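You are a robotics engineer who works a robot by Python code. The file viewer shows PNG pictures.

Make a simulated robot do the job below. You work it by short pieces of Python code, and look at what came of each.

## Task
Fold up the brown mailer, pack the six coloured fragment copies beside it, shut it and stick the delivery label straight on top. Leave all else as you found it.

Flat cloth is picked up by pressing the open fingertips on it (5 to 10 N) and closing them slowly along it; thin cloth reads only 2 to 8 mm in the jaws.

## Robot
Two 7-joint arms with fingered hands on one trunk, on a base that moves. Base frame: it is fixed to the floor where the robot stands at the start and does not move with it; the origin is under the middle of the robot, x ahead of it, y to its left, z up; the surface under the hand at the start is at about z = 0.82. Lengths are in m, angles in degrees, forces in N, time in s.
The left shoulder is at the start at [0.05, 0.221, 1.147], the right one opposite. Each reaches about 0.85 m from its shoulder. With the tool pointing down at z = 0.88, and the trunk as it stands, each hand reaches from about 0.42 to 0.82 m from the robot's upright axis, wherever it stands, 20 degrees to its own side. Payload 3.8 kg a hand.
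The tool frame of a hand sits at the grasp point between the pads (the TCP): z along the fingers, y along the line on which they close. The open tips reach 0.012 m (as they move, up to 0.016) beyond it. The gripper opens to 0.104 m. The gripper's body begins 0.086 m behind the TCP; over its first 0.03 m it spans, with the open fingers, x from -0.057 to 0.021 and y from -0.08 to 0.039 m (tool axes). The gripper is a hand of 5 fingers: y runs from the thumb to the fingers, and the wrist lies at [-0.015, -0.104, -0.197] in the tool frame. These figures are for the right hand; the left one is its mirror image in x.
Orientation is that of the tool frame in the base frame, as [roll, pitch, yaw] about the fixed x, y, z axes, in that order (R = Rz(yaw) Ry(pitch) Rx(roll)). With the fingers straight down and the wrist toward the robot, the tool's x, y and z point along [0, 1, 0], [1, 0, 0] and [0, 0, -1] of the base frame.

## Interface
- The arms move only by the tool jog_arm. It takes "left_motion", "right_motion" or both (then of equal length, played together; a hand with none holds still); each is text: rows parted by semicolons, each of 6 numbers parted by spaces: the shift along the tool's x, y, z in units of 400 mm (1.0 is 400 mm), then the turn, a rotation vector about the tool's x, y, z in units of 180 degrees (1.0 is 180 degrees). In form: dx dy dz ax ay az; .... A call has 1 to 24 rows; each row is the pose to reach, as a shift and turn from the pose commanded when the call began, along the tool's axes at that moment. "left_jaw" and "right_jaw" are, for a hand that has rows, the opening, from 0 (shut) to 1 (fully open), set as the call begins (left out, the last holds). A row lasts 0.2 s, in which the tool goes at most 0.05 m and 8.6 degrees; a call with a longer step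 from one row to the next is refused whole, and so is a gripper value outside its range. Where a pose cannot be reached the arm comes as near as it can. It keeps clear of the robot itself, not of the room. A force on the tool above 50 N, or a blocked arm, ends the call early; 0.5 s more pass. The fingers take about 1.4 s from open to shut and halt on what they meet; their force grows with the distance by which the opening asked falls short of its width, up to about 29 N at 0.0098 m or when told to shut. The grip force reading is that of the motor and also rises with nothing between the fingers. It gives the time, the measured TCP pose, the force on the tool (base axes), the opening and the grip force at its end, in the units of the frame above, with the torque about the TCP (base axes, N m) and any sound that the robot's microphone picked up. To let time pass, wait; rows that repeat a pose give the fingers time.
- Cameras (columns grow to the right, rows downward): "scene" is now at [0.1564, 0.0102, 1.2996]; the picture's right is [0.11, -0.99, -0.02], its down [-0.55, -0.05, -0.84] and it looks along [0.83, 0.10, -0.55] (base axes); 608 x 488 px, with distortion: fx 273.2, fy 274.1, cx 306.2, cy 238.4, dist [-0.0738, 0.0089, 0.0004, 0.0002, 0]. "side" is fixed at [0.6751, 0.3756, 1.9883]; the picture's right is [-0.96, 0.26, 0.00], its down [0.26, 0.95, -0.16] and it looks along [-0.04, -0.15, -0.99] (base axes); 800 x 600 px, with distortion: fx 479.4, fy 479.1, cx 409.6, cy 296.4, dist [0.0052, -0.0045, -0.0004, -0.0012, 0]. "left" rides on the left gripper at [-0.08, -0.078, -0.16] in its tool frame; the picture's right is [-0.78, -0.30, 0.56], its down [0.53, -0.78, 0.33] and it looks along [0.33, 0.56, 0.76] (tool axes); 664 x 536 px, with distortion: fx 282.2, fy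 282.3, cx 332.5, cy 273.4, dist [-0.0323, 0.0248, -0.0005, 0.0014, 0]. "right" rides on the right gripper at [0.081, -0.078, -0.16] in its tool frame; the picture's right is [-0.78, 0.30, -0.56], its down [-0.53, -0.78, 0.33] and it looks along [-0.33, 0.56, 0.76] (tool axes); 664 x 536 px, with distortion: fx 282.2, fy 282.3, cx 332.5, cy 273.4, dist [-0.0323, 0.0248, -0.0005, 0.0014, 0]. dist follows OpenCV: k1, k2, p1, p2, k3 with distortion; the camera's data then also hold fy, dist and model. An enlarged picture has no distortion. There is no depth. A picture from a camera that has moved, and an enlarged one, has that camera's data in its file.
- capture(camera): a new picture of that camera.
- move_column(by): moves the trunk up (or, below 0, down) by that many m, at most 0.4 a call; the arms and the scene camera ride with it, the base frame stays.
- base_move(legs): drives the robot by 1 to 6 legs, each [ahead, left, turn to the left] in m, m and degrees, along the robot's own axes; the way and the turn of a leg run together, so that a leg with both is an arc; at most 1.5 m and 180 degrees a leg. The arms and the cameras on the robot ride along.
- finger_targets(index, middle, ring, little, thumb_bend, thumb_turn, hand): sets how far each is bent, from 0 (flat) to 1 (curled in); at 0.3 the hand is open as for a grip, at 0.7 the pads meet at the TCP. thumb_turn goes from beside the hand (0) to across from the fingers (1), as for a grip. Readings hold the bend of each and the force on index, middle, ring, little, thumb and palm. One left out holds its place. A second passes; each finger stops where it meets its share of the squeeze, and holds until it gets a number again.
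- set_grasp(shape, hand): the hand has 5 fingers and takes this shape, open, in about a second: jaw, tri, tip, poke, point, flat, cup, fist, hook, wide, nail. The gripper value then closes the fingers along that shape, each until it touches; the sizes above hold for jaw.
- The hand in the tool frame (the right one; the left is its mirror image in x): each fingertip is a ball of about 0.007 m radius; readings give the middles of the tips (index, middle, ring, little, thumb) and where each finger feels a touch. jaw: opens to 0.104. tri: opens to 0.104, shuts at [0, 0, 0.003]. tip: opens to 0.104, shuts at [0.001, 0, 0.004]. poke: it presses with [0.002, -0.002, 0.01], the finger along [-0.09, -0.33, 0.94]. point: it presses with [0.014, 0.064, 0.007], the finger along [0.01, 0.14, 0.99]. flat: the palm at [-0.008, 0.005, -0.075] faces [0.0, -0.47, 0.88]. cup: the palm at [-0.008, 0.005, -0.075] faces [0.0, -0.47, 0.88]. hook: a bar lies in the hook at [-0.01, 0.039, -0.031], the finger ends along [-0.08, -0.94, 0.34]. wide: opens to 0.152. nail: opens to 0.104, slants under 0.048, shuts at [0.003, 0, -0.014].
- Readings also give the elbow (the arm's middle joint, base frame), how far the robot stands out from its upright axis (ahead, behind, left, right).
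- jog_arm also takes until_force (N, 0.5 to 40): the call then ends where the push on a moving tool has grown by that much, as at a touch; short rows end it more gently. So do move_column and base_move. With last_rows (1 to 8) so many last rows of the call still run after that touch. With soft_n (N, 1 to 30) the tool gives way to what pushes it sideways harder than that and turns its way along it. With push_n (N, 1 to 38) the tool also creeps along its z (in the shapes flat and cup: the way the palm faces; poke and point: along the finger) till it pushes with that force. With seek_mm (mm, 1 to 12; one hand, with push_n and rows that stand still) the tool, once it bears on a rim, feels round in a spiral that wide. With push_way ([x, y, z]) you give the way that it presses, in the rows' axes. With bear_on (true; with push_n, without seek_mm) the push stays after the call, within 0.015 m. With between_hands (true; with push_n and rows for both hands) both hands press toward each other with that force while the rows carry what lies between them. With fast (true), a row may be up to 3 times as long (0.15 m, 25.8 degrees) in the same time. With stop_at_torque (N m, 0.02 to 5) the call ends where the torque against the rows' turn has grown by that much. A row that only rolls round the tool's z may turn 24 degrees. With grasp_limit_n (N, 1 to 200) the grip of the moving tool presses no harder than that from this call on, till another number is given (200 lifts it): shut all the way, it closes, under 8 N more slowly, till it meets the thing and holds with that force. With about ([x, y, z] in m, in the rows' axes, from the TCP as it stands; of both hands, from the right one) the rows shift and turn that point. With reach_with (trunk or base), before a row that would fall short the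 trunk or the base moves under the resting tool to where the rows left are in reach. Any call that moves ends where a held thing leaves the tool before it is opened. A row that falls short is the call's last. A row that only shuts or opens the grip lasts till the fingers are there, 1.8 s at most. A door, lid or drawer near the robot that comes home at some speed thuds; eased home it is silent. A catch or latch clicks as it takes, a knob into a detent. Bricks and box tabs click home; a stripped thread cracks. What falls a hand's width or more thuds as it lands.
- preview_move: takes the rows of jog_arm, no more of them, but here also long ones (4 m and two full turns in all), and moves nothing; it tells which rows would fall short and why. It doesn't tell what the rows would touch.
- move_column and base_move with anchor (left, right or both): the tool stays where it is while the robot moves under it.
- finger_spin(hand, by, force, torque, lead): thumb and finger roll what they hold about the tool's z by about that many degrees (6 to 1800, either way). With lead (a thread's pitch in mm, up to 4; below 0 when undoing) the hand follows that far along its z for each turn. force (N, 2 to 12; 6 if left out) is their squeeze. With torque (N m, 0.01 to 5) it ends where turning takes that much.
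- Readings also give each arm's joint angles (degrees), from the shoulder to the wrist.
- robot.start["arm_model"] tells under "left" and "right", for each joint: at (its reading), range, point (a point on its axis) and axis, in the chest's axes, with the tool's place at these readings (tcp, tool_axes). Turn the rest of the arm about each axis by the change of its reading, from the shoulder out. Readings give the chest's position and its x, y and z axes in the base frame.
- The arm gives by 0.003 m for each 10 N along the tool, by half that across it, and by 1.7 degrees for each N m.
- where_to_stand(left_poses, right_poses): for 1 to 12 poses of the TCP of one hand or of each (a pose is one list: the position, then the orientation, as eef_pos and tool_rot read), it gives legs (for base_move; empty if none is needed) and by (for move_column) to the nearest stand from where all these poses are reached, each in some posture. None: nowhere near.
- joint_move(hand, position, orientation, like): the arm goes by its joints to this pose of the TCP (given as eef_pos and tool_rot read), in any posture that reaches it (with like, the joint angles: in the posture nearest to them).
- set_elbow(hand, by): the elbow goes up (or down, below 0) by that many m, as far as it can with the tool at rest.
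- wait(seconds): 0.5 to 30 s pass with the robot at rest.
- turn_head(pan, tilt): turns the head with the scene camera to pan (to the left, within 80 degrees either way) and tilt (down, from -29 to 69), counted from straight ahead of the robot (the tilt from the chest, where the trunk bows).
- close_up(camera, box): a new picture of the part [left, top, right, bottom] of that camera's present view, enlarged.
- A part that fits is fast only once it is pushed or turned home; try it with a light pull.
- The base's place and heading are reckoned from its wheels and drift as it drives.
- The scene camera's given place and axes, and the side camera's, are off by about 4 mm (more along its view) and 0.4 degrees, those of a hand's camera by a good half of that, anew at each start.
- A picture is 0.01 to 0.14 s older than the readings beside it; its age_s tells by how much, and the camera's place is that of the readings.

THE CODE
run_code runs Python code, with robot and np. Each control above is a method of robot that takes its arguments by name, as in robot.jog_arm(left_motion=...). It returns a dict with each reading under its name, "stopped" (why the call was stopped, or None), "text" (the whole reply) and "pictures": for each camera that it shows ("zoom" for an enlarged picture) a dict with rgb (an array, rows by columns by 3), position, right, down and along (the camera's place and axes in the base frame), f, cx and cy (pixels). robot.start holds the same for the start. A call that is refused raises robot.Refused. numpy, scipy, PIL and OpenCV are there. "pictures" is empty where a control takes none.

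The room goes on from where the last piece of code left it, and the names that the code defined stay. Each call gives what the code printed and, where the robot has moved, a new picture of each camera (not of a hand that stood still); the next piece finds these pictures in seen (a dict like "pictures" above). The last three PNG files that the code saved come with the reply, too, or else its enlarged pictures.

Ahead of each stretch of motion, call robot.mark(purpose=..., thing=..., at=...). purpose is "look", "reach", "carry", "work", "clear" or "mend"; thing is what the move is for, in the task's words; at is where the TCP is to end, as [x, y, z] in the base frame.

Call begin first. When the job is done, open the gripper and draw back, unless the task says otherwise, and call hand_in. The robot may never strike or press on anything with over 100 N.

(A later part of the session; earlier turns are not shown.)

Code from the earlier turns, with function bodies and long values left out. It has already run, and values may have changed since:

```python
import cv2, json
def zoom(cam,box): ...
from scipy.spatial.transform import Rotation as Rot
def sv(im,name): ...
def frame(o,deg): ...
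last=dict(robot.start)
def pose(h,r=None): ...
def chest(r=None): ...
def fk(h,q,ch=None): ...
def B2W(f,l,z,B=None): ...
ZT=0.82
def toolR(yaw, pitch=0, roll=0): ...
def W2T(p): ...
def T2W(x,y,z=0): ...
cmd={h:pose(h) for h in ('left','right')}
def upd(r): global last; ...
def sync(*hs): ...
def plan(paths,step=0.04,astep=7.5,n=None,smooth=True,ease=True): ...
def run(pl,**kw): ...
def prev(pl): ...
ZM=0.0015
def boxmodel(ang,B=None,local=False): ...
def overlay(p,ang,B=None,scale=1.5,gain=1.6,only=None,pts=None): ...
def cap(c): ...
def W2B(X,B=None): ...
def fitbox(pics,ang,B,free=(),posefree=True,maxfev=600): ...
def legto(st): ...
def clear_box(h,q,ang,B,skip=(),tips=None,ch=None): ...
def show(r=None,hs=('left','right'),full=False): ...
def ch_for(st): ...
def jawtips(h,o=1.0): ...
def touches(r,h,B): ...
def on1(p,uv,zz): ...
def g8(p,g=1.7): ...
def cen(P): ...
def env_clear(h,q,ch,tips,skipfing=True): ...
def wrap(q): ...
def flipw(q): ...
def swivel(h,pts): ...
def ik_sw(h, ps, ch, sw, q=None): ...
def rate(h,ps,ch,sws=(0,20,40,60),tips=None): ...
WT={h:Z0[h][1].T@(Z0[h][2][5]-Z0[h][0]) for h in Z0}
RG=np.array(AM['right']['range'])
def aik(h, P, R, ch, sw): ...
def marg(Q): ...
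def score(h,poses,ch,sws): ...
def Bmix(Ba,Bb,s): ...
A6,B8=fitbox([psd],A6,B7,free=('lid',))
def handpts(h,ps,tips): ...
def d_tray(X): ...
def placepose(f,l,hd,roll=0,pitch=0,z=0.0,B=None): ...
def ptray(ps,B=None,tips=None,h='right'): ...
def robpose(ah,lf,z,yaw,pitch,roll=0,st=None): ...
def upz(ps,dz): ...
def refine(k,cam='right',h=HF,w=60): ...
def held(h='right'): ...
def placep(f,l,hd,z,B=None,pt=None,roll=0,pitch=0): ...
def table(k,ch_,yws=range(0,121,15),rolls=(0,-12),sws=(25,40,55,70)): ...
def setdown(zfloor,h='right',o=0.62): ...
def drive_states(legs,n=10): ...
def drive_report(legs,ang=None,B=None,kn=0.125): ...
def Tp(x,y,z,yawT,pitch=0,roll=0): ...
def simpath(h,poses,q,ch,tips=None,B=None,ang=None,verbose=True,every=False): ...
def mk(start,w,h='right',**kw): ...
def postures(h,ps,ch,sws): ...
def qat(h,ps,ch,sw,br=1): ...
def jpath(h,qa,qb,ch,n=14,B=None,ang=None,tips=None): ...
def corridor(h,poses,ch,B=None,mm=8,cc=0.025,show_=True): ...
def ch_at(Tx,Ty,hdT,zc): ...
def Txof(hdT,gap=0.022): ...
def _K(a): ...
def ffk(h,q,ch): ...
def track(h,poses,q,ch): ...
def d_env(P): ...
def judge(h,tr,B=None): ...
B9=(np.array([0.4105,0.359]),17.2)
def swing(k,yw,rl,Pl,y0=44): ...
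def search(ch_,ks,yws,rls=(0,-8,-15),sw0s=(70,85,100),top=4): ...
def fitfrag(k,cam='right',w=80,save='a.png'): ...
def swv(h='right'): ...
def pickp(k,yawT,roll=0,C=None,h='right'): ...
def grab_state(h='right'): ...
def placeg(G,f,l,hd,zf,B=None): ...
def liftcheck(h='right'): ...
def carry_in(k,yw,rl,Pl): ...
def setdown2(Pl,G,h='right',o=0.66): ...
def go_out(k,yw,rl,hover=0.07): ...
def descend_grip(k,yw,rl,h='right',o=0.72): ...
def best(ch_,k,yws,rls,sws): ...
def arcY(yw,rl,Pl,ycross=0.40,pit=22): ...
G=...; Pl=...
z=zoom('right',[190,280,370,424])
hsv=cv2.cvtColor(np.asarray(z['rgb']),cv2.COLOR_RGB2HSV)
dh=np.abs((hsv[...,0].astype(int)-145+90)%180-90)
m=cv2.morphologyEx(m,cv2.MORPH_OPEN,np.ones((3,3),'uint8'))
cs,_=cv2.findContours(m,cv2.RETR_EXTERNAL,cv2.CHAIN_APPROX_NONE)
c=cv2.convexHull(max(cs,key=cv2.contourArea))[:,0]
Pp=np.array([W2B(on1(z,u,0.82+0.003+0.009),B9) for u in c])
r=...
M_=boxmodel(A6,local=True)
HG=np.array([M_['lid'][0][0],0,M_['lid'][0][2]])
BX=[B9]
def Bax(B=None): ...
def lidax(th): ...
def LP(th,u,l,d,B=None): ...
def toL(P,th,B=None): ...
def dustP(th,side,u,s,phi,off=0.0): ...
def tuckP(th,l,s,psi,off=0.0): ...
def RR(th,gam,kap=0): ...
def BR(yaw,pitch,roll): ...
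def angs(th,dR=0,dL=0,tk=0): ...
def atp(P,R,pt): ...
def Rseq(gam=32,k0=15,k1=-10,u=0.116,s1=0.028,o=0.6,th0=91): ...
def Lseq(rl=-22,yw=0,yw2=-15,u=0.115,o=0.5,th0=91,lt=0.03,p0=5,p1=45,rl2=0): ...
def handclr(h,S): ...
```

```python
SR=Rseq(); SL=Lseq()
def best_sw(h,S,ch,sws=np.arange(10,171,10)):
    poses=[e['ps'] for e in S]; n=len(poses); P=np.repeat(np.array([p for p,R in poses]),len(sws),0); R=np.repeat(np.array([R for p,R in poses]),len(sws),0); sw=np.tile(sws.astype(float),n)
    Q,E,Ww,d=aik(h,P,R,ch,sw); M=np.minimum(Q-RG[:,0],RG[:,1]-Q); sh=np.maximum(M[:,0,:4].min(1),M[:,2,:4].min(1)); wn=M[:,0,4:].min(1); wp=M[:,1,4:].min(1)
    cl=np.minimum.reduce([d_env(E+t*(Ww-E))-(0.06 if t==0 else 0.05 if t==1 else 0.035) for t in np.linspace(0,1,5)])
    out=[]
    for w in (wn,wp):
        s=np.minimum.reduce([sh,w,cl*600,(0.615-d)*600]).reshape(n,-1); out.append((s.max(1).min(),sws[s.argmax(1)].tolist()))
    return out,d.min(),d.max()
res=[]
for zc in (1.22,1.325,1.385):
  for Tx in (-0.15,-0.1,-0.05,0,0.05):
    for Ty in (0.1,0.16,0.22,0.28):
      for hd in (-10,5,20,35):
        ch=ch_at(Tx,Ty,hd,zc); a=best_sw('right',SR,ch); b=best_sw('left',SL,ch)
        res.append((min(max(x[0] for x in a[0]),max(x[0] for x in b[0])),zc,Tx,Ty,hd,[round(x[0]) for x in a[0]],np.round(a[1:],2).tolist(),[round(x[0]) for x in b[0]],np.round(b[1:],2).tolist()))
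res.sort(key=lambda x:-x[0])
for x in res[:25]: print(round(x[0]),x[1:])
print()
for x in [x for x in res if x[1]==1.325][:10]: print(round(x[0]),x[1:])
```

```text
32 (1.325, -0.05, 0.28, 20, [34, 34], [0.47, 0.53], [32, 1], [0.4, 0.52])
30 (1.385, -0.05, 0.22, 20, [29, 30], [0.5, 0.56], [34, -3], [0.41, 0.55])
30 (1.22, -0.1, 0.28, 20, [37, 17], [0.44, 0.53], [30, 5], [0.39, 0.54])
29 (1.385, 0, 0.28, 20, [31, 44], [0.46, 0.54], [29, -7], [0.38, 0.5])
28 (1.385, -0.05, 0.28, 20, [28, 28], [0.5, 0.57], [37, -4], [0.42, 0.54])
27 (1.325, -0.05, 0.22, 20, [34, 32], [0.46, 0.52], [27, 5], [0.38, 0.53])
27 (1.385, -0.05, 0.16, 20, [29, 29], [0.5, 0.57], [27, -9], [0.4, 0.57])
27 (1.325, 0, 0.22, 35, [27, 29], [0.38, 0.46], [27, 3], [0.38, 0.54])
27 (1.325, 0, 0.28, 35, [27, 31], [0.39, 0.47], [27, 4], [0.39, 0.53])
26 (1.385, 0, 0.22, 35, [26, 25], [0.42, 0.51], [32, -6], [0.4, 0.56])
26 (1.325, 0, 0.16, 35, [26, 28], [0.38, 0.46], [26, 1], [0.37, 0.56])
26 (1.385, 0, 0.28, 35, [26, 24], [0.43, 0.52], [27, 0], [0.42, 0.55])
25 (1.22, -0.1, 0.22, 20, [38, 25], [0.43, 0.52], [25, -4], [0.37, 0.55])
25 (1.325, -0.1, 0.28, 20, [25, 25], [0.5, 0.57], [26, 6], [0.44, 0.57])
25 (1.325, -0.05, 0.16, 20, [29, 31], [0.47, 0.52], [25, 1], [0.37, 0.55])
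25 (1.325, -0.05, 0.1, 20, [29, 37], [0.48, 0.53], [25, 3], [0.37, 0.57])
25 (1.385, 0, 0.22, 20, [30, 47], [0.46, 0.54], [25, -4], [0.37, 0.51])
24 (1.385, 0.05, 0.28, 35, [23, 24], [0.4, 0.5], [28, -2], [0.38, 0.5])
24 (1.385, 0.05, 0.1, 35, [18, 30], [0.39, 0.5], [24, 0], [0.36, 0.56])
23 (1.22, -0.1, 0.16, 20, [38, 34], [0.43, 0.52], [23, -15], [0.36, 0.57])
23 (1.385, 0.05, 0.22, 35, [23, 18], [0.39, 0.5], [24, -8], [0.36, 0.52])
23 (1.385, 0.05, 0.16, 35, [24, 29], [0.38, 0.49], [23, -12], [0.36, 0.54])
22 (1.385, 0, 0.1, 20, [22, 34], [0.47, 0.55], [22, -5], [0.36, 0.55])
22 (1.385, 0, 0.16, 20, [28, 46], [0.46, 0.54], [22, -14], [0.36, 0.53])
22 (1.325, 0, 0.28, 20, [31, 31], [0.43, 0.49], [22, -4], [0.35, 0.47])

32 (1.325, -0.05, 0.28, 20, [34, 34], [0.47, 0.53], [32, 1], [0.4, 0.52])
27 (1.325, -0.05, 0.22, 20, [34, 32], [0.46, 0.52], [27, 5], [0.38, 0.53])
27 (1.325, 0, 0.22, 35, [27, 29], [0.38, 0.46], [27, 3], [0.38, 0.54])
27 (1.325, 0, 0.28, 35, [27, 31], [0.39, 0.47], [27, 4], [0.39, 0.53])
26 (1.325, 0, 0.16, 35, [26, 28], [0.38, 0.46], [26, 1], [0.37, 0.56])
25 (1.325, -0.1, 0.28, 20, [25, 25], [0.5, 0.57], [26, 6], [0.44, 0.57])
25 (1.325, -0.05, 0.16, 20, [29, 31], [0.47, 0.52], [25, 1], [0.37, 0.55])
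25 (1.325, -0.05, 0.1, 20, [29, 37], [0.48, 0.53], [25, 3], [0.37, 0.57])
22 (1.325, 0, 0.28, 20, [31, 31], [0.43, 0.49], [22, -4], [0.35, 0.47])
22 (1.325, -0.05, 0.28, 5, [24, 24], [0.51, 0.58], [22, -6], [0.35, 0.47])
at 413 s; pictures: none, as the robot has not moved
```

```python
def corr2(h,S,ch,mm=10,cc=0.03,sws=np.arange(10,171,10)):
    poses=[e['ps'] for e in S]; n=len(poses); P=np.repeat(np.array([p for p,R in poses]),len(sws),0); R=np.repeat(np.array([R for p,R in poses]),len(sws),0); sw=np.tile(sws.astype(float),n)
    Q,E,Ww,d=aik(h,P,R,ch,sw); M=np.minimum(Q-RG[:,0],RG[:,1]-Q); sh=np.maximum(M[:,0,:4].min(1),M[:,2,:4].min(1)); wn=M[:,0,4:].min(1); wp=M[:,1,4:].min(1)
    cl=np.minimum.reduce([d_env(E+t*(Ww-E))-(0.06 if t==0 else 0.05 if t==1 else 0.035) for t in np.linspace(0,1,5)])
    for i in range(n):
        s=''
        for j in range(len(sws)):
            k=i*len(sws)+j; s+='x' if cl[k]<cc else 's' if sh[k]<mm else ('B' if min(wp[k],wn[k])>=mm else '+' if wp[k]>=mm else '-' if wn[k]>=mm else 'w')
        k=i*len(sws); print('  ',np.round(W2T(poses[i][0]),2),s,'d %.2f'%d[k],[np.round(Q[k+j,0]).astype(int).tolist() for j in (7,10,13)])
ch=ch_at(-0.05,0.23,20,1.325); corr2('right',SR,ch); print(); corr2('left',SL,ch)
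print(swv('left'),swv('right'),last['left_joint angles'],last['robot x, y, heading'])
x,y,hd=last['robot x, y, heading']; print(W2T(pose('left')[0]),np.round(Rot.from_euler('z',-hd,degrees=True).as_matrix()@pose('left')[1],2))
```

```text
[0.63 0.15 1.02] sssssBBB+-------- d 0.52 [[60, 64, -87, 77, -153, -10, -64], [27, 54, -34, 77, 112, -18, 8], [17, 36, -5, 77, 83, -35, 13]]
   [0.6  0.14 1.03] sssssBBB+-------- d 0.49 [[54, 70, -81, 87, -141, -8, -78], [15, 57, -25, 87, 104, -17, 15], [9, 35, 1, 87, 80, -36, 16]]
   [0.57 0.16 1.02] sssssBBB--BBBB--- d 0.47 [[52, 73, -80, 93, -140, -7, -79], [10, 57, -21, 93, 98, -18, 22], [4, 35, 2, 93, 77, -39, 20]]
   [0.55 0.19 1.02] sssssBB+-BBBBBB-- d 0.47 [[58, 71, -87, 94, -160, -6, -59], [14, 57, -27, 94, 95, -20, 26], [6, 35, -1, 94, 76, -41, 23]]
   [0.56 0.21 1.02] sssssBB+--BBBBB-- d 0.49 [[65, 66, -92, 89, 173, -9, -29], [24, 55, -36, 89, 100, -24, 23], [13, 35, -7, 89, 78, -44, 22]]
   [0.57 0.22 1.02] sssssB++--BBBB--- d 0.50 [[67, 62, -93, 83, 166, -13, -21], [31, 53, -41, 83, 105, -27, 18], [18, 34, -10, 83, 80, -46, 20]]
   [0.55 0.23 1.02] sssssB++--BBBBB-- d 0.49 [[67, 63, -94, 87, 165, -11, -20], [28, 54, -39, 87, 101, -26, 22], [16, 34, -10, 87, 78, -46, 22]]
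   [0.52 0.22 1.01] sssssBBB++B------ d 0.46 [[54, 68, -87, 95, -125, -16, -108], [12, 55, -30, 95, 129, -15, -22], [2, 33, -4, 95, 91, -35, -5]]
   [0.49 0.22 1.  ] sssssBBBB++BBBBBB d 0.46 [[40, 67, -79, 95, -120, -30, -131], [2, 53, -27, 95, 176, -19, -86], [-6, 30, -2, 95, 117, -32, -45]]
   [0.46 0.21 0.98] ssssBBBBBB++BBBBB d 0.48 [[30, 64, -74, 91, -126, -43, -142], [-1, 49, -28, 91, -171, -32, -114], [-9, 28, -3, 91, 138, -38, -80]]
   [0.45 0.21 0.96] ssssBBBBB++++BBBB d 0.50 [[27, 60, -74, 86, -130, -50, -147], [-1, 47, -30, 86, -170, -41, -124], [-8, 26, -4, 86, 146, -45, -96]]
   [0.45 0.21 0.95] ssssBBBBB++++BBBB d 0.51 [[26, 56, -74, 80, -134, -58, -151], [1, 44, -32, 80, -170, -49, -131], [-7, 25, -5, 80, 151, -52, -108]]

   [0.51 0.49 1.02] ssssBBBBBBBBBBB-- d 0.53 [[86, 31, -104, 74, 81, -31, 47], [64, 30, -69, 74, 63, -48, 38], [47, 19, -39, 74, 45, -61, 26]]
   [0.48 0.48 1.02] sssssBxxxxBBBBBB- d 0.50 [[86, 37, -105, 84, 73, -31, 55], [60, 36, -68, 84, 59, -49, 43], [41, 23, -37, 84, 44, -64, 29]]
   [0.45 0.46 1.02] sssssBxxxxxBBBBB- d 0.47 [[87, 41, -106, 94, 64, -33, 66], [57, 39, -67, 94, 54, -51, 50], [36, 25, -36, 94, 41, -66, 34]]
   [0.44 0.43 1.02] sssssBxxxxBBBBBB- d 0.45 [[88, 38, -107, 98, 57, -35, 76], [58, 38, -70, 98, 49, -52, 57], [35, 24, -39, 98, 37, -67, 39]]
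   [0.39 0.42 0.99] sssssxxxxxxBBBB-- d 0.41 [[85, 43, -111, 108, 36, -36, 93], [50, 43, -70, 108, 37, -50, 66], [24, 28, -39, 108, 30, -62, 43]]
   [0.37 0.42 0.94] sssssxxxxxx------ d 0.41 [[79, 43, -114, 109, 17, -36, 108], [43, 45, -73, 109, 23, -45, 74], [16, 31, -40, 109, 23, -54, 46]]
   [0.42 0.32 1.07] sssBBBBBBBBB----- d 0.43 [[94, 21, -105, 104, 48, -58, 74], [67, 22, -78, 104, 35, -73, 56], [44, 11, -54, 104, 19, -83, 36]]
   [0.38 0.31 1.03] ssss------------- d 0.38 [[89, 24, -113, 116, 18, -62, 96], [60, 29, -86, 116, 11, -68, 70], [32, 21, -60, 116, 2, -71, 45]]
   [0.38 0.31 0.98] sssss------------ d 0.39 [[80, 23, -123, 113, -14, -68, 113], [52, 31, -95, 113, -22, -60, 89], [23, 27, -65, 113, -26, -51, 62]]
   [0.4  0.32 0.96] ssssssBBBBBBBBBBB d 0.43 [[73, 20, -126, 104, -34, -72, 123], [48, 30, -98, 104, -46, -58, 104], [20, 26, -67, 104, -53, -41, 85]]
   [0.39 0.32 0.94] ssssssBBBBBBBBBBB d 0.45 [[68, 18, -128, 98, -42, -76, 128], [45, 28, -100, 98, -57, -60, 113], [18, 26, -70, 98, -70, -41, 100]]
   [0.36 0.32 0.92] sssssBBBBB------- d 0.44 [[81, 19, -116, 102, 31, -54, 87], [56, 24, -89, 102, 23, -64, 64], [30, 18, -62, 102, 11, -71, 41]]
94 85 [1.0, 74.3, -31.4, 124.0, -27.6, -26.9, 93.8] [0.0886, 0.0513, 74.9]
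[0.05299716 0.57589883 1.0405    ] [[ 0.25  0.76  0.59]
 [ 0.97 -0.2  -0.15]
 [ 0.    0.61 -0.79]]
at 413 s; pictures: none, as the robot has not moved
```

```python
sync()
Rout=upz(cmd['right'],0.12)
qR0=track('right',mk(cmd['right'],[Rout]),last['right_joint angles'],chest())[-1][0]; qL0=np.array(last['left_joint angles'])
def jd(h,tr):
    Q=np.array([x[0] for x in tr]); S,E,Ww=[np.array([x[i] for x in tr]) for i in (1,2,3)]; sx=1 if h=='right' else -1
    cam=np.array([x[5]+x[6]@np.array([0.088*sx,-0.089,-0.175]) for x in tr])
    cl=np.minimum.reduce([d_env(E+t*(Ww-E))-(0.065 if t==0 else 0.05 if t==1 else 0.035) for t in np.linspace(0,1,8)]+[d_env(cam)-0.027])
    M=np.minimum(Q-RG[:,0],RG[:,1]-Q); sw=[int(swivel(h,[0,s,0,e,0,w])) for s,e,w in zip(S,E,Ww)]
    return dict(cl=round(float(cl.min()),3),lim=int(M.min()),j=int(M.min(0).argmin())+1,dq=int(np.abs(np.diff(Q,axis=0)).max()),err=round(max(x[4] for x in tr),3),d=round(float(np.linalg.norm(Ww-S,axis=1).max()),2),sw=(min(sw),max(sw)))
def fullpaths(SR,SL):
    r0=SR[0]['ps']; WR=[(r0[0]+Bax()@np.array([-0.07,-0.04,0.09]),r0[1]),(r0[0]+Bax()@np.array([0,-0.02,0.05]),r0[1])]+[e['ps'] for e in SR]
    l0=SL[0]['ps']; WL=[(l0[0]-l0[1][:,2]*0.08,l0[1])]+[e['ps'] for e in SL[:6]]+[(SL[5]['ps'][0]+Bax()@np.array([0,0.02,0.13]),SL[5]['ps'][1])]+[e['ps'] for e in SL[6:]]
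    return WR,WL
WR,WL=fullpaths(SR,SL); out=[]
for Tx in (-0.12,-0.07,-0.02):
  for Ty in (0.06,0.11,0.16):
    for hd in (10,20,30):
        ch=ch_at(Tx,Ty,hd,1.325); o=[]
        for h,q0,Wp in (('right',qR0,WR),('left',qL0,WL)):
            t,R,_,_=fk(h,q0,ch); o.append(jd(h,track(h,mk((t,R),Wp,h=h,step=0.03),q0,ch)))
        print((Tx,Ty,hd),*[list(x.values()) for x in o])
```

```text
(-0.12, 0.06, 10) [0.09, -36, 4, 27, np.float64(0.008), 0.62, (-164, 92)] [0.124, 21, 4, 23, np.float64(0.0), 0.62, (87, 108)]
(-0.12, 0.06, 20) [0.083, 9, 3, 39, np.float64(0.0), 0.59, (45, 96)] [0.138, 11, 4, 35, np.float64(0.03), 0.62, (-64, 161)]
(-0.12, 0.06, 30) [0.083, 19, 4, 25, np.float64(0.0), 0.56, (72, 139)] [0.154, 13, 4, 22, np.float64(0.064), 0.62, (-62, 154)]
(-0.12, 0.11, 10) [0.081, 14, 4, 28, np.float64(0.0), 0.62, (84, 170)] [0.078, 21, 4, 20, np.float64(0.0), 0.59, (92, 111)]
(-0.12, 0.11, 20) [0.083, 10, 3, 27, np.float64(0.0), 0.59, (47, 88)] [0.092, 14, 4, 28, np.float64(0.011), 0.62, (-61, 129)]
(-0.12, 0.11, 30) [0.084, 17, 4, 32, np.float64(0.0), 0.55, (66, 109)] [0.114, 16, 4, 36, np.float64(0.046), 0.62, (-57, 162)]
(-0.12, 0.16, 10) [0.084, 21, 4, 29, np.float64(0.0), 0.62, (86, 162)] [0.03, 21, 4, 18, np.float64(0.0), 0.58, (94, 114)]
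(-0.12, 0.16, 20) [0.083, 20, 4, 43, np.float64(0.0), 0.58, (79, 160)] [0.045, 21, 4, 21, np.float64(0.0), 0.61, (96, 126)]
(-0.12, 0.16, 30) [0.081, 14, 4, 41, np.float64(0.002), 0.55, (57, 87)] [0.065, -75, 4, 42, np.float64(0.032), 0.62, (-56, 121)]
(-0.07, 0.06, 10) [0.085, 12, 3, 38, np.float64(0.0), 0.58, (49, 103)] [0.118, 21, 4, 23, np.float64(0.0), 0.57, (84, 105)]
(-0.07, 0.06, 20) [0.081, 17, 4, 20, np.float64(0.0), 0.55, (80, 150)] [0.122, 21, 4, 32, np.float64(0.0), 0.61, (93, 128)]
(-0.07, 0.06, 30) [0.081, 15, 4, 18, np.float64(0.0), 0.52, (83, 173)] [0.133, -85, 4, 32, np.float64(0.023), 0.62, (-60, 116)]
(-0.07, 0.11, 10) [0.083, 12, 3, 37, np.float64(0.0), 0.57, (50, 96)] [0.071, 21, 4, 23, np.float64(0.0), 0.55, (89, 109)]
(-0.07, 0.11, 20) [0.081, 16, 4, 23, np.float64(0.0), 0.54, (75, 131)] [0.088, 21, 4, 22, np.float64(0.0), 0.59, (95, 123)]
(-0.07, 0.11, 30) [0.082, 12, 4, 22, np.float64(0.0), 0.51, (79, 165)] [0.111, 8, 4, 28, np.float64(0.001), 0.62, (27, 152)]
(-0.07, 0.16, 10) [0.082, 9, 3, 28, np.float64(0.0), 0.57, (48, 88)] [0.026, 21, 4, 22, np.float64(0.0), 0.53, (93, 115)]
(-0.07, 0.16, 20) [0.081, 16, 4, 35, np.float64(0.0), 0.54, (62, 90)] [0.043, 21, 4, 20, np.float64(0.0), 0.57, (95, 123)]
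(-0.07, 0.16, 30) [0.084, -10, 7, 46, np.float64(0.01), 0.51, (76, 160)] [0.063, 20, 4, 23, np.float64(0.0), 0.6, (96, 135)]
(-0.02, 0.06, 10) [0.083, 17, 4, 16, np.float64(0.0), 0.54, (83, 155)] [0.117, 13, 4, 29, np.float64(0.0), 0.53, (79, 104)]
(-0.02, 0.06, 20) [0.08, 14, 4, 13, np.float64(0.0), 0.52, (87, 176)] [0.123, 20, 4, 25, np.float64(0.0), 0.57, (89, 115)]
(-0.02, 0.06, 30) [0.08, -11, 7, 18, np.float64(0.0), 0.49, (82, 103)] [0.124, 21, 4, 24, np.float64(0.0), 0.6, (93, 153)]
(-0.02, 0.11, 10) [0.082, 16, 4, 18, np.float64(0.0), 0.53, (81, 140)] [0.067, 12, 4, 27, np.float64(0.0), 0.51, (84, 110)]
(-0.02, 0.11, 20) [0.08, 13, 4, 16, np.float64(0.0), 0.51, (85, 163)] [0.081, 19, 4, 22, np.float64(0.0), 0.54, (94, 119)]
(-0.02, 0.11, 30) [0.081, -17, 7, 21, np.float64(0.0), 0.48, (76, 88)] [0.104, 20, 4, 28, np.float64(0.0), 0.58, (95, 139)]
(-0.02, 0.16, 10) [0.082, 14, 4, 26, np.float64(0.0), 0.52, (72, 111)] [0.019, 12, 4, 26, np.float64(0.0), 0.49, (90, 117)]
(-0.02, 0.16, 20) [0.081, 11, 4, 21, np.float64(0.0), 0.5, (82, 146)] [0.038, 19, 4, 21, np.float64(0.0), 0.52, (95, 122)]
(-0.02, 0.16, 30) [0.083, -110, 3, 55, np.float64(0.0), 0.48, (81, 155)] [0.06, 20, 4, 21, np.float64(0.0), 0.56, (96, 131)]
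at 413 s; pictures: none, as the robot has not moved
```

```python
def jd2(h,tr):
    o=jd(h,tr); o['q6']=int(np.abs([x[0][5] for x in tr]).min()); o['err']=float(o['err']); return o
for gam,k0 in ((32,0),(32,-10),(22,0),(40,0),(40,-10)):
    WR,_=fullpaths(Rseq(gam=gam,k0=k0),SL); print(gam,k0)
    for Tx,Ty,hd in ((-0.05,0.06,15),(-0.05,0.11,15),(-0.01,0.06,15),(-0.01,0.11,15),(-0.03,0.09,5),(-0.03,0.09,22)):
        ch=ch_at(Tx,Ty,hd,1.325); t,R,_,_=fk('right',qR0,ch); print('  ',(Tx,Ty,hd),jd2('right',track('right',mk((t,R),WR,h='right',step=0.03),qR0,ch)))
ch=ch_at(-0.04,0.09,15,1.325); t,R,_,_=fk('left',qL0,ch); tr=track('left',mk((t,R),WL,h='left',step=0.03),qL0,ch)
for x in tr: print(np.round(W2T(x[5]),2),np.round(x[0]).astype(int),int(swivel('left',[0,x[1],0,x[2],0,x[3]])))
```

```text
32 0
   (-0.05, 0.06, 15) {'cl': 0.044, 'lim': 12, 'j': 3, 'dq': 18, 'err': 0.0, 'd': 0.59, 'sw': (56, 108), 'q6': 4}
   (-0.05, 0.11, 15) {'cl': 0.042, 'lim': 18, 'j': 4, 'dq': 23, 'err': 0.0, 'd': 0.58, 'sw': (82, 104), 'q6': 3}
   (-0.01, 0.06, 15) {'cl': 0.043, 'lim': 4, 'j': 3, 'dq': 31, 'err': 0.0, 'd': 0.55, 'sw': (49, 100), 'q6': 6}
   (-0.01, 0.11, 15) {'cl': 0.042, 'lim': 15, 'j': 3, 'dq': 25, 'err': 0.0, 'd': 0.54, 'sw': (58, 98), 'q6': 1}
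   (-0.03, 0.09, 5) {'cl': 0.045, 'lim': 20, 'j': 4, 'dq': 21, 'err': 0.0, 'd': 0.6, 'sw': (80, 114), 'q6': 1}
   (-0.03, 0.09, 22) {'cl': 0.044, 'lim': 16, 'j': 4, 'dq': 29, 'err': 0.0, 'd': 0.54, 'sw': (60, 94), 'q6': 4}
32 -10
   (-0.05, 0.06, 15) {'cl': 0.018, 'lim': 13, 'j': 3, 'dq': 24, 'err': 0.0, 'd': 0.62, 'sw': (56, 113), 'q6': 4}
   (-0.05, 0.11, 15) {'cl': 0.011, 'lim': 19, 'j': 4, 'dq': 20, 'err': 0.0, 'd': 0.62, 'sw': (82, 107), 'q6': 3}
   (-0.01, 0.06, 15) {'cl': 0.019, 'lim': 1, 'j': 3, 'dq': 30, 'err': 0.0, 'd': 0.58, 'sw': (46, 105), 'q6': 8}
   (-0.01, 0.11, 15) {'cl': 0.01, 'lim': 12, 'j': 3, 'dq': 20, 'err': 0.0, 'd': 0.58, 'sw': (56, 101), 'q6': 3}
   (-0.03, 0.09, 5) {'cl': 0.024, 'lim': 13, 'j': 4, 'dq': 23, 'err': 0.013, 'd': 0.62, 'sw': (-60, 116), 'q6': 0}
   (-0.03, 0.09, 22) {'cl': 0.011, 'lim': 17, 'j': 3, 'dq': 20, 'err': 0.0, 'd': 0.57, 'sw': (58, 97), 'q6': 0}
22 0
   (-0.05, 0.06, 15) {'cl': 0.025, 'lim': 18, 'j': 4, 'dq': 28, 'err': 0.0, 'd': 0.6, 'sw': (87, 174), 'q6': 9}
   (-0.05, 0.11, 15) {'cl': 0.025, 'lim': 17, 'j': 4, 'dq': 24, 'err': 0.0, 'd': 0.59, 'sw': (86, 164), 'q6': 11}
   (-0.01, 0.06, 15) {'cl': 0.025, 'lim': 17, 'j': 4, 'dq': 33, 'err': 0.0, 'd': 0.56, 'sw': (-179, 179), 'q6': 1}
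   (-0.01, 0.11, 15) {'cl': 0.024, 'lim': 16, 'j': 4, 'dq': 30, 'err': 0.0, 'd': 0.56, 'sw': (85, 169), 'q6': 4}
   (-0.03, 0.09, 5) {'cl': 0.028, 'lim': 20, 'j': 4, 'dq': 23, 'err': 0.0, 'd': 0.61, 'sw': (87, 171), 'q6': 15}
   (-0.03, 0.09, 22) {'cl': 0.024, 'lim': 15, 'j': 4, 'dq': 39, 'err': 0.0, 'd': 0.56, 'sw': (82, 170), 'q6': 1}
40 0
   (-0.05, 0.06, 15) {'cl': 0.061, 'lim': 21, 'j': 4, 'dq': 26, 'err': 0.0, 'd': 0.58, 'sw': (87, 168), 'q6': 3}
   (-0.05, 0.11, 15) {'cl': 0.053, 'lim': 19, 'j': 4, 'dq': 32, 'err': 0.0, 'd': 0.58, 'sw': (81, 156), 'q6': 1}
   (-0.01, 0.06, 15) {'cl': 0.061, 'lim': 19, 'j': 4, 'dq': 20, 'err': 0.0, 'd': 0.54, 'sw': (-178, 178), 'q6': 2}
   (-0.01, 0.11, 15) {'cl': 0.053, 'lim': 17, 'j': 4, 'dq': 23, 'err': 0.0, 'd': 0.54, 'sw': (82, 169), 'q6': 4}
   (-0.03, 0.09, 5) {'cl': 0.053, 'lim': 21, 'j': 4, 'dq': 26, 'err': 0.0, 'd': 0.6, 'sw': (87, 153), 'q6': 1}
   (-0.03, 0.09, 22) {'cl': 0.055, 'lim': 17, 'j': 4, 'dq': 31, 'err': 0.0, 'd': 0.53, 'sw': (80, 178), 'q6': 5}
40 -10
   (-0.05, 0.06, 15) {'cl': 0.031, 'lim': 22, 'j': 4, 'dq': 27, 'err': 0.0, 'd': 0.61, 'sw': (87, 169), 'q6': 3}
   (-0.05, 0.11, 15) {'cl': 0.033, 'lim': 20, 'j': 4, 'dq': 28, 'err': 0.0, 'd': 0.6, 'sw': (82, 156), 'q6': 0}
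   (-0.01, 0.06, 15) {'cl': 0.032, 'lim': 21, 'j': 4, 'dq': 24, 'err': 0.0, 'd': 0.57, 'sw': (-176, 179), 'q6': 2}
   (-0.01, 0.11, 15) {'cl': 0.031, 'lim': 19, 'j': 4, 'dq': 30, 'err': 0.0, 'd': 0.57, 'sw': (82, 170), 'q6': 4}
   (-0.03, 0.09, 5) {'cl': 0.036, 'lim': 14, 'j': 4, 'dq': 26, 'err': 0.007, 'd': 0.62, 'sw': (-62, 152), 'q6': 1}
   (-0.03, 0.09, 22) {'cl': 0.029, 'lim': 18, 'j': 4, 'dq': 34, 'err': 0.0, 'd': 0.57, 'sw': (81, 179), 'q6': 5}
[0.37 0.45 1.05] [  7  75 -34 122 -19 -25  89] 93
[0.39 0.47 1.06] [ 20  75 -42 118   1 -23  76] 93
[0.42 0.48 1.07] [ 35  74 -51 113  24 -23  60] 93
[0.44 0.5  1.08] [ 48  71 -59 105  47 -26  42] 95
[0.46 0.51 1.09] [ 57  65 -62  96  66 -33  28] 98
[0.48 0.51 1.09] [ 62  59 -62  85  77 -41  20] 102
[0.5  0.52 1.1 ] [ 66  53 -62  75  83 -49  15] 105
[0.51 0.51 1.09] [ 68  48 -62  67  86 -53  13] 106
[0.51 0.5  1.06] [ 65  47 -63  67  85 -50  14] 106
[0.51 0.49 1.03] [ 63  46 -64  67  84 -47  14] 105
[0.49 0.48 1.02] [ 61  50 -65  73  82 -45  18] 103
[0.46 0.48 1.02] [ 58  55 -65  82  80 -43  22] 100
[0.44 0.46 1.02] [ 57  59 -66  90  76 -42  29] 98
[0.44 0.43 1.02] [ 57  59 -67  95  70 -42  37] 98
[0.41 0.42 1.01] [ 53  63 -68 101  65 -38  43] 96
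[0.39 0.42 0.99] [ 49  66 -69 105  59 -34  48] 93
[0.38 0.42 0.96] [ 45  67 -70 106  52 -30  53] 91
[0.36 0.42 0.94] [ 41  68 -69 107  44 -27  58] 90
[0.36 0.42 0.97] [ 44  71 -69 111  49 -29  56] 90
[0.36 0.43 1.  ] [ 47  74 -68 113  54 -31  54] 90
[0.36 0.43 1.03] [ 49  76 -67 115  59 -34  52] 90
[0.36 0.43 1.06] [ 52  78 -65 117  64 -37  49] 91
[0.37 0.42 1.07] [ 54  75 -65 117  62 -42  47] 93
[0.38 0.4  1.07] [ 56  69 -65 117  56 -48  48] 97
[0.4  0.37 1.07] [ 58  63 -66 116  52 -53  48] 100
[0.41 0.35 1.07] [ 60  56 -67 115  48 -58  48] 102
[0.42 0.32 1.07] [ 62  50 -70 113  45 -63  46] 104
[0.4  0.32 1.05] [ 57  54 -71 120  34 -58  52] 103
[0.38 0.31 1.03] [ 51  58 -72 124  21 -53  59] 102
[0.38 0.31 1.01] [ 43  59 -72 124   3 -47  69] 103
[0.38 0.31 0.99] [ 34  59 -70 122 -17 -42  80] 104
[0.39 0.32 0.97] [ 26  57 -67 117 -37 -38  92] 106
[0.4  0.32 0.96] [ 19  53 -63 111 -58 -35 107] 110
[0.39 0.32 0.94] [ 16  50 -62 106 -72 -36 118] 111
[0.38 0.32 0.93] [ 18  52 -63 109 -55 -34 104] 110
[0.38 0.32 0.93] [ 23  54 -66 112 -37 -35  91] 108
[0.37 0.32 0.92] [ 29  55 -70 114 -20 -38  80] 105
[0.37 0.32 0.92] [ 36  55 -74 115  -4 -41  71] 103
[0.36 0.32 0.92] [ 42  54 -77 114  10 -46  63] 102
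[0.36 0.32 0.92] [ 47  53 -79 113  23 -50  56] 101
[0.36 0.32 0.92] [ 49  51 -79 111  28 -53  53] 101
at 413 s; pictures: none, as the robot has not moved
```

```python
def setsw(h,q,ch,sw):
    t,R,_,_=fk(h,q,ch); Q=aik(h,t[None],R[None],ch,np.array([float(sw)]))[0][0]; return Q[np.argmin(np.abs(Q-q).sum(1))]
for gam,k0 in ((32,15),(32,25),(38,20),(26,20)):
    WR,_=fullpaths(Rseq(gam=gam,k0=k0),SL); print(gam,k0)
    for Tx,Ty,hd in ((-0.05,0.09,15),(-0.02,0.09,15),(-0.04,0.11,8)):
      for sw in (87,125,145):
        ch=ch_at(Tx,Ty,hd,1.325); q=setsw('right',qR0,ch,sw); t,R,_,_=fk('right',q,ch); print('  ',(Tx,Ty,hd,sw),list(jd2('right',track('right',mk((t,R),WR,h='right',step=0.03),q,ch)).values()))
WR,_=fullpaths(Rseq(gam=32,k0=20),SL); ch=ch_at(-0.03,0.09,15,1.325); q=qR0; t,R,_,_=fk('right',q,ch); tr=track('right',mk((t,R),WR,h='right',step=0.03),q,ch)
for x in tr: print(np.round(W2T(x[5]),2),np.round(x[0]).astype(int),int(swivel('right',[0,x[1],0,x[2],0,x[3]])))
```

```text
32 15
   (-0.05, 0.09, 15, 87) [0.081, 16, 4, 20, 0.0, 0.54, (79, 141), 0]
   (-0.05, 0.09, 15, 125) [0.081, 15, 6, 35, 0.0, 0.54, (-179, 178), 9]
   (-0.05, 0.09, 15, 145) [0.081, 14, 6, 21, 0.0, 0.54, (-178, 175), 28]
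   (-0.02, 0.09, 15, 87) [0.081, 14, 4, 15, 0.0, 0.52, (86, 158), 1]
   (-0.02, 0.09, 15, 125) [0.081, 14, 4, 10, 0.0, 0.52, (112, 135), 2]
   (-0.02, 0.09, 15, 145) [0.081, 14, 6, 25, 0.0, 0.52, (-175, 179), 22]
   (-0.04, 0.11, 8, 87) [0.083, 17, 4, 28, 0.0, 0.55, (65, 115), 0]
   (-0.04, 0.11, 8, 125) [0.083, 15, 6, 24, 0.0, 0.55, (-179, 178), 19]
   (-0.04, 0.11, 8, 145) [0.083, 14, 6, 18, 0.0, 0.55, (-176, 178), 33]
32 25
   (-0.05, 0.09, 15, 87) [0.103, 14, 4, 15, 0.0, 0.54, (78, 162), 0]
   (-0.05, 0.09, 15, 125) [0.103, 14, 4, 25, 0.0, 0.54, (109, 138), 0]
   (-0.05, 0.09, 15, 145) [0.103, 14, 4, 24, 0.0, 0.54, (-178, 176), 19]
   (-0.02, 0.09, 15, 87) [0.102, 12, 4, 14, 0.0, 0.52, (81, 172), 1]
   (-0.02, 0.09, 15, 125) [0.102, 12, 4, 21, 0.0, 0.52, (116, 139), 1]
   (-0.02, 0.09, 15, 145) [0.102, 12, 4, 32, 0.0, 0.52, (-179, 174), 9]
   (-0.04, 0.11, 8, 87) [0.104, 15, 4, 16, 0.0, 0.55, (73, 149), 0]
   (-0.04, 0.11, 8, 125) [0.104, 15, 4, 26, 0.0, 0.55, (122, 177), 10]
   (-0.04, 0.11, 8, 145) [0.104, 14, 6, 21, 0.0, 0.55, (-177, 177), 25]
38 20
   (-0.05, 0.09, 15, 87) [0.104, 16, 4, 21, 0.0, 0.53, (69, 165), 0]
   (-0.05, 0.09, 15, 125) [0.105, 15, 6, 12, 0.0, 0.53, (123, 136), 0]
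   (-0.05, 0.09, 15, 145) [0.105, 14, 6, 35, 0.0, 0.53, (-177, 174), 5]
   (-0.02, 0.09, 15, 87) [0.104, 14, 4, 16, 0.0, 0.51, (77, 178), 2]
   (-0.02, 0.09, 15, 125) [0.104, 14, 4, 12, 0.0, 0.51, (123, 141), 1]
   (-0.02, 0.09, 15, 145) [0.104, 14, 4, 16, 0.0, 0.51, (117, 161), 3]
   (-0.04, 0.11, 8, 87) [0.106, 17, 4, 25, 0.0, 0.54, (60, 149), 2]
   (-0.04, 0.11, 8, 125) [0.106, 15, 6, 12, 0.0, 0.54, (111, 139), 5]
   (-0.04, 0.11, 8, 145) [0.106, 14, 6, 28, 0.0, 0.54, (-177, 175), 18]
26 20
   (-0.05, 0.09, 15, 87) [0.082, 14, 4, 13, 0.0, 0.56, (86, 149), 3]
   (-0.05, 0.09, 15, 125) [0.082, 14, 4, 23, 0.0, 0.56, (122, 177), 10]
   (-0.05, 0.09, 15, 145) [0.082, 14, 4, 17, 0.0, 0.56, (-177, 178), 27]
   (-0.02, 0.09, 15, 87) [0.082, 13, 4, 14, 0.0, 0.54, (87, 161), 0]
   (-0.02, 0.09, 15, 125) [0.082, 13, 4, 27, 0.0, 0.54, (95, 134), 7]
   (-0.02, 0.09, 15, 145) [0.082, 13, 4, 19, 0.0, 0.54, (-179, 176), 27]
   (-0.04, 0.11, 8, 87) [0.082, 16, 4, 16, 0.0, 0.57, (81, 133), 0]
   (-0.04, 0.11, 8, 125) [0.082, 15, 6, 17, 0.0, 0.57, (124, 177), 14]
   (-0.04, 0.11, 8, 145) [0.082, 14, 6, 15, 0.0, 0.57, (-179, 176), 30]
[0.44 0.02 0.99] [  78   51 -103  120   34  -87  100] 87
[0.44 0.02 1.01] [  80   56 -100  125   35  -84  100] 88
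[0.45 0.02 1.04] [ 82  61 -98 128  36 -80 101] 88
[0.45 0.03 1.07] [ 82  65 -95 130  37 -73 101] 89
[0.47 0.04 1.09] [ 82  68 -94 130  37 -65 103] 89
[0.48 0.05 1.1 ] [ 81  70 -92 128  35 -57 105] 89
[0.5  0.06 1.11] [ 80  71 -92 125  33 -49 109] 88
[0.52 0.07 1.11] [ 77  71 -91 122  28 -40 114] 88
[0.54 0.08 1.12] [ 73  69 -89 117  21 -31 122] 88
[0.56 0.09 1.12] [ 67  66 -85 111  10 -24 132] 90
[0.58 0.1  1.11] [ 64  61 -82 103   5 -19 136] 91
[0.61 0.11 1.1 ] [ 65  56 -82  96   6 -17 136] 92
[0.63 0.12 1.09] [ 64  51 -82  88   5 -14 136] 93
[0.63 0.14 1.06] [ 60  47 -79  83   0 -13 137] 96
[0.63 0.15 1.03] [ 55  43 -74  80  -5 -12 137] 100
[0.61 0.14 1.03] [ 50  46 -71  85  -8 -14 138] 102
[0.58 0.14 1.03] [ 49  49 -72  91  -7 -16 138] 101
[0.56 0.16 1.03] [ 52  49 -77  94  -3 -16 136] 98
[0.55 0.19 1.02] [ 60  46 -85  91   5 -13 134] 94
[0.56 0.22 1.02] [ 72  40 -99  81  17  -5 132] 84
[0.55 0.23 1.02] [  74   38 -102   81   18   -3  132] 82
[0.53 0.23 1.02] [ 61  41 -86  86   7  -6 126] 95
[0.52 0.22 1.02] [ 48  41 -73  89  -4  -5 121] 105
[0.51 0.22 1.01] [ 35  39 -60  90 -14  -3 116] 115
[0.49 0.22 1.  ] [ 24  35 -49  91 -23   2 109] 126
[0.48 0.22 0.99] [ 15  29 -39  90 -29   9 101] 136
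[0.47 0.21 0.98] [  9  23 -31  87 -33  18  92] 146
[0.46 0.21 0.97] [  5  17 -25  84 -35  27  82] 154
[0.45 0.21 0.96] [  4  13 -21  78 -36  36  72] 160
[0.45 0.21 0.95] [  4  11 -20  75 -36  41  67] 162
at 413 s; pictures: none, as the robot has not moved
```

```python
sync()
stZ=(T2W(-0.05,0.10)[:2],11+7.2); legs=[legto(stZ)]; print(legs)
for dx,dy,dz,pt in ((0,0,0.12,0),(-0.05,0.0,0.14,0),(-0.06,0.02,0.17,12),(-0.04,0.02,0.2,20)):
    p0,R0=cmd['right']; Rn=Rot.from_rotvec(-np.radians(pt)*np.cross([0,0,1.],R0[:,1])).as_matrix()@R0
    wp=[upz(cmd['right'],0.07),(p0+np.r_[T2W(dx,dy)[:2]-T2W(0,0)[:2],dz],Rn)]
    pl=plan({'right':wp}); print((dx,dy,dz,pt)); q=simpath('right',pl['right'],np.array(last['right_joint angles']),chest(),B=B9,tips=jawtips('right',0.62))
    o=[]
    for st in drive_states(legs):
        ch_=ch_for(st); o.append((clear_box('right',q,A6,B9,ch=ch_,tips=jawtips('right',0.62))[0][0],min(v[0] for v in env_clear('right',q,ch_,jawtips('right',0.62)).values())))
    print('   ',o,np.round(W2T(fk('right',q,ch_)[0]),2))
drive_report(legs,A6,B9)
```

```text
[[-0.07651765754968105, 0.14387197709166522, -56.7]]
(0, 0, 0.12, 0)
  5 rows {'box': (0.009, 'f0/iL', 0), 'lim': (26, 4, 4), 'dq': (-4, '', 1)} q [77, 49, -104, 118, 34, -89, 100] sw [85, 86, 86, 87, 87] 87
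    [(0.022, 0.13), (0.018, 0.137), (0.017, 0.153), (0.02, 0.173), (0.027, 0.174), (0.038, 0.138), (0.056, 0.11), (0.086, 0.094), (0.123, 0.091), (0.164, 0.104)] [ 0.41 -0.    0.97]
(-0.05, 0.0, 0.14, 0)
  5 rows {'box': (0.01, 'f0/iL', 0), 'lim': (19, 6, 4), 'dq': (-6, '', 1)} q [78, 42, -102, 120, 36, -96, 104] sw [85, 86, 87, 89, 90] 90
    [(0.07, 0.144), (0.065, 0.142), (0.062, 0.154), (0.062, 0.172), (0.066, 0.194), (0.074, 0.187), (0.083, 0.164), (0.098, 0.147), (0.119, 0.14), (0.143, 0.141)] [0.39 0.04 0.99]
(-0.06, 0.02, 0.17, 12)
  6 rows {'box': (0.01, 'f0/iL', 0), 'lim': (10, 6, 5), 'dq': (-7, '', 3)} q [79, 37, -103, 121, 28, -105, 109] sw [85, 86, 87, 89, 90, 91] 91
    [(0.08, 0.162), (0.072, 0.154), (0.068, 0.159), (0.067, 0.175), (0.07, 0.195), (0.076, 0.216), (0.086, 0.192), (0.1, 0.172), (0.118, 0.162), (0.14, 0.16)] [0.4  0.06 1.02]
(-0.04, 0.02, 0.2, 20)
  7 rows {'box': (0.009, 'f0/iL', 0), 'lim': (5, 6, 6), 'dq': (-6, '', 3)} q [81, 39, -105, 125, 21, -110, 109] sw [85, 86, 87, 88, 89, 89, 89] 89
    [(0.065, 0.162), (0.058, 0.155), (0.055, 0.162), (0.055, 0.178), (0.058, 0.199), (0.068, 0.212), (0.083, 0.187), (0.099, 0.17), (0.122, 0.164), (0.153, 0.165)] [0.41 0.04 1.05]
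[0.078 0.039] 62 scissor 0.082 {'left': ('wall', 0.13, 'f3', (0.318, 'thumb', 'F')), 'right': ('table', 0.076, 'thenar', (0.018, 'f0', 'base'))}
[0.062 0.04 ] 56 scissor 0.094 {'left': ('wall', 0.131, 'f3', (0.289, 'thumb', 'F')), 'right': ('table', 0.076, 'thenar', (0.016, 'f2', 'Bk'))}
[0.046 0.042] 51 scissor 0.107 {'left': ('wall', 0.137, 'f3', (0.26, 'thumb', 'F')), 'right': ('table', 0.076, 'thenar', (0.016, 'f1', 'Bk'))}
[0.03  0.046] 45 scissor 0.122 {'left': ('wall', 0.146, 'f3', (0.232, 'thumb', 'F')), 'right': ('table', 0.076, 'thenar', (-0.004, 'f3', 'iR'))}
[0.015 0.052] 39 scissor 0.139 {'left': ('wall', 0.16, 'f3', (0.204, 'thumb', 'F')), 'right': ('table', 0.076, 'thenar', (-0.009, 'thumb', 'iR'))}
[-0.     0.059] 34 scissor 0.156 {'left': ('wall', 0.177, 'f3', (0.177, 'thumb', 'F')), 'right': ('table', 0.076, 'thenar', (0.008, 'f0', 'oR'))}
[-0.014  0.067] 28 scissor 0.174 {'left': ('wall', 0.156, 'elbow', (0.152, 'thumb', 'oL')), 'right': ('table', 0.076, 'thenar', (0.039, 'thenar', 'oR'))}
[-0.027  0.077] 22 scissor 0.193 {'left': ('wall', 0.13, 'elbow', (0.131, 'thumb', 'oL')), 'right': ('card', 0.046, 'f3', (0.069, 'thenar', 'oR'))}
[-0.039  0.088] 17 scissor 0.213 {'left': ('wall', 0.108, 'elbow', (0.117, 'thumb', 'oL')), 'right': ('card', 0.037, 'f2', (0.084, 'cam', 'F'))}
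[-0.05  0.1 ] 11 scissor 0.232 {'left': ('wall', 0.09, 'elbow', (0.105, 'f1', 'dL')), 'right': ('card', 0.045, 'f1', (0.091, 'cam', 'F'))}
at 413 s; pictures: none, as the robot has not moved
```

```python
p0,R0=cmd['right']; wp=[upz(cmd['right'],0.07),(p0+np.r_[T2W(-0.05,0)[:2]-T2W(0,0)[:2],0.15],R0)]
robot.mark(purpose='clear',thing='yellow fragment',at=wp[-1][0].round(3).tolist())
pl=plan({'right':wp}); assert prev(pl).startswith('every row')
r=run(pl); show(r,hs=('right',))
if not r['stopped']:
    robot.mark(purpose='reach',thing='lid flaps of the brown mailer',at=SR[0]['ps'][0].round(3).tolist())
    r=upd(robot.base_move(legs=[legto(stZ)])); sync(); show(r); print(last['robot x, y, heading'],W2T(np.r_[last['robot x, y, heading'][:2],0]),chest()[0])
```

```text
t 414.8 stopped: None {}
  right [0.3378, 0.4149, 1.0009] [178.4, 9.1, 140.2] F [0.1, -0.4, 0.7] w 0.0654 ff [0.0, 0.0, 0.0, 0.1, 0.0, 0.0] q [79, 43, -101, 121, 38, -97, 104] elbT [0.553, 0.116, 1.271]
  >> ['stops so far: 1']
t 417.5 stopped: None {}
  left [0.3203, 0.4705, 1.0403] [142.1, 0.1, 93.2] F [-0.2, 0.4, -0.1] w 0.0421 ff [0.1, 0.0, 0.1, 0.1, 0.0, 0.0] q [1, 74, -31, 124, -27, -27, 94] elbT [-0.103, 0.6, 1.232]
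  right [0.3763, 0.0826, 1.0011] [178.6, 9.1, 83.2] F [-0.4, 0.6, -0.7] w 0.0654 ff [0.0, 0.0, 0.1, 0.1, 0.0, 0.0] q [79, 43, -101, 121, 38, -97, 104] elbT [0.264, -0.245, 1.27]
  >> ['stops so far: 1']
[-0.0571, 0.0951, 18.4] [-0.04473056  0.10150664  0.        ] [-0.0865  0.0887  1.3247]
at 418 s; pictures: scene, right, left, side
```

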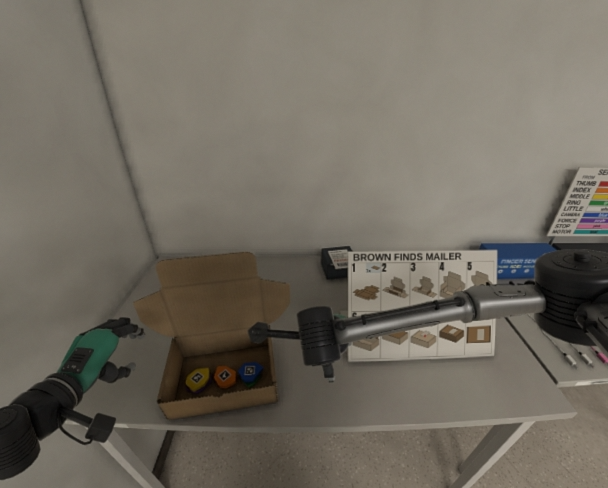

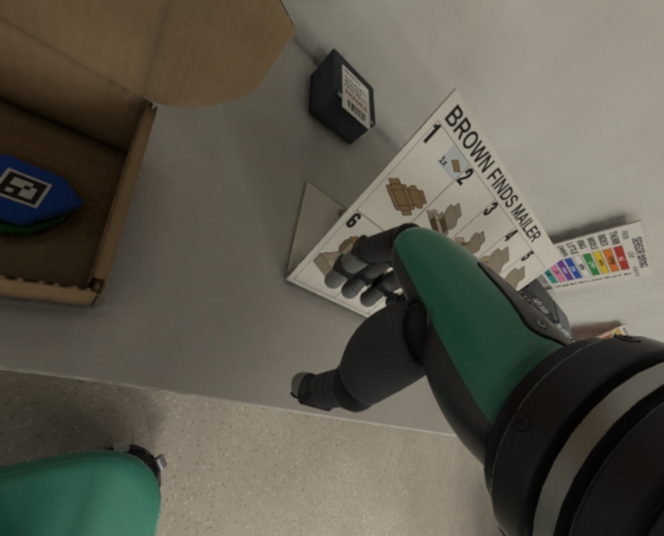

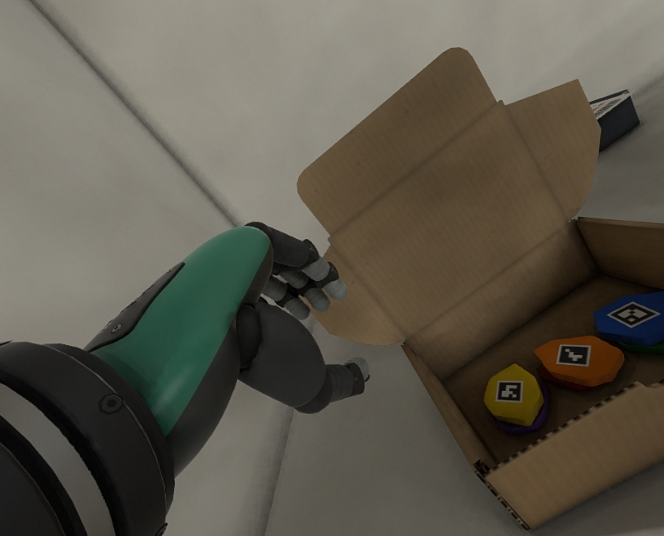

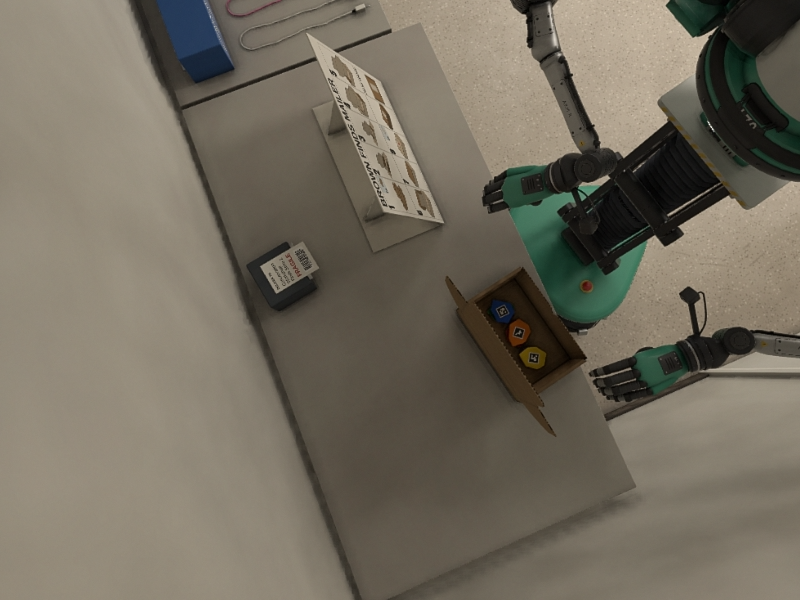

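```python
pL=cap('left'); pR=cap('right'); pS=cap('scene'); pD=cap('side')
A7,B10=fitbox([pL,pR],dict(A6,dL=0,dR=0,tuck=0),B9,free=('lid','dL','dR','tuck','F'),maxfev=900); print(A7,B10)
print(fitbox([pL],A7,B10)[1],fitbox([pR],A7,B10)[1],fitbox([pS],A7,B10)[1],fitbox([pD],A7,B10)[1])
only=('F','Bk','lid','tuck','dL','dR','oL','oR')
sv(overlay(pL,A7,B10,only=only,scale=1.8),'a.png'); sv(overlay(pR,A7,B10,only=only),'b.png')
z=zoom('scene',[340,245,505,370]); sv(g8(z,1.3),'c.png')
```

```text
{'Bk': 89.0, 'F': 88.0, 'eFL': 90.0, 'eBL': 90.0, 'oL': 90.0, 'iL': 180.0, 'eFR': 90.0, 'eBR': 90.0, 'oR': 90.0, 'iR': 180.0, 'lid': -1.3, 'dL': -4.0, 'dR': 6.1, 'tuck': 3.9} (array([0.4095, 0.3516]), 18.38)
(array([0.4118, 0.3516]), 17.03) (array([0.3692, 0.3454]), 24.94) (array([0.4172, 0.3577]), 17.73) (array([0.4092, 0.3589]), 19.12)
at 418 s; pictures: a.png, b.png, c.png
```

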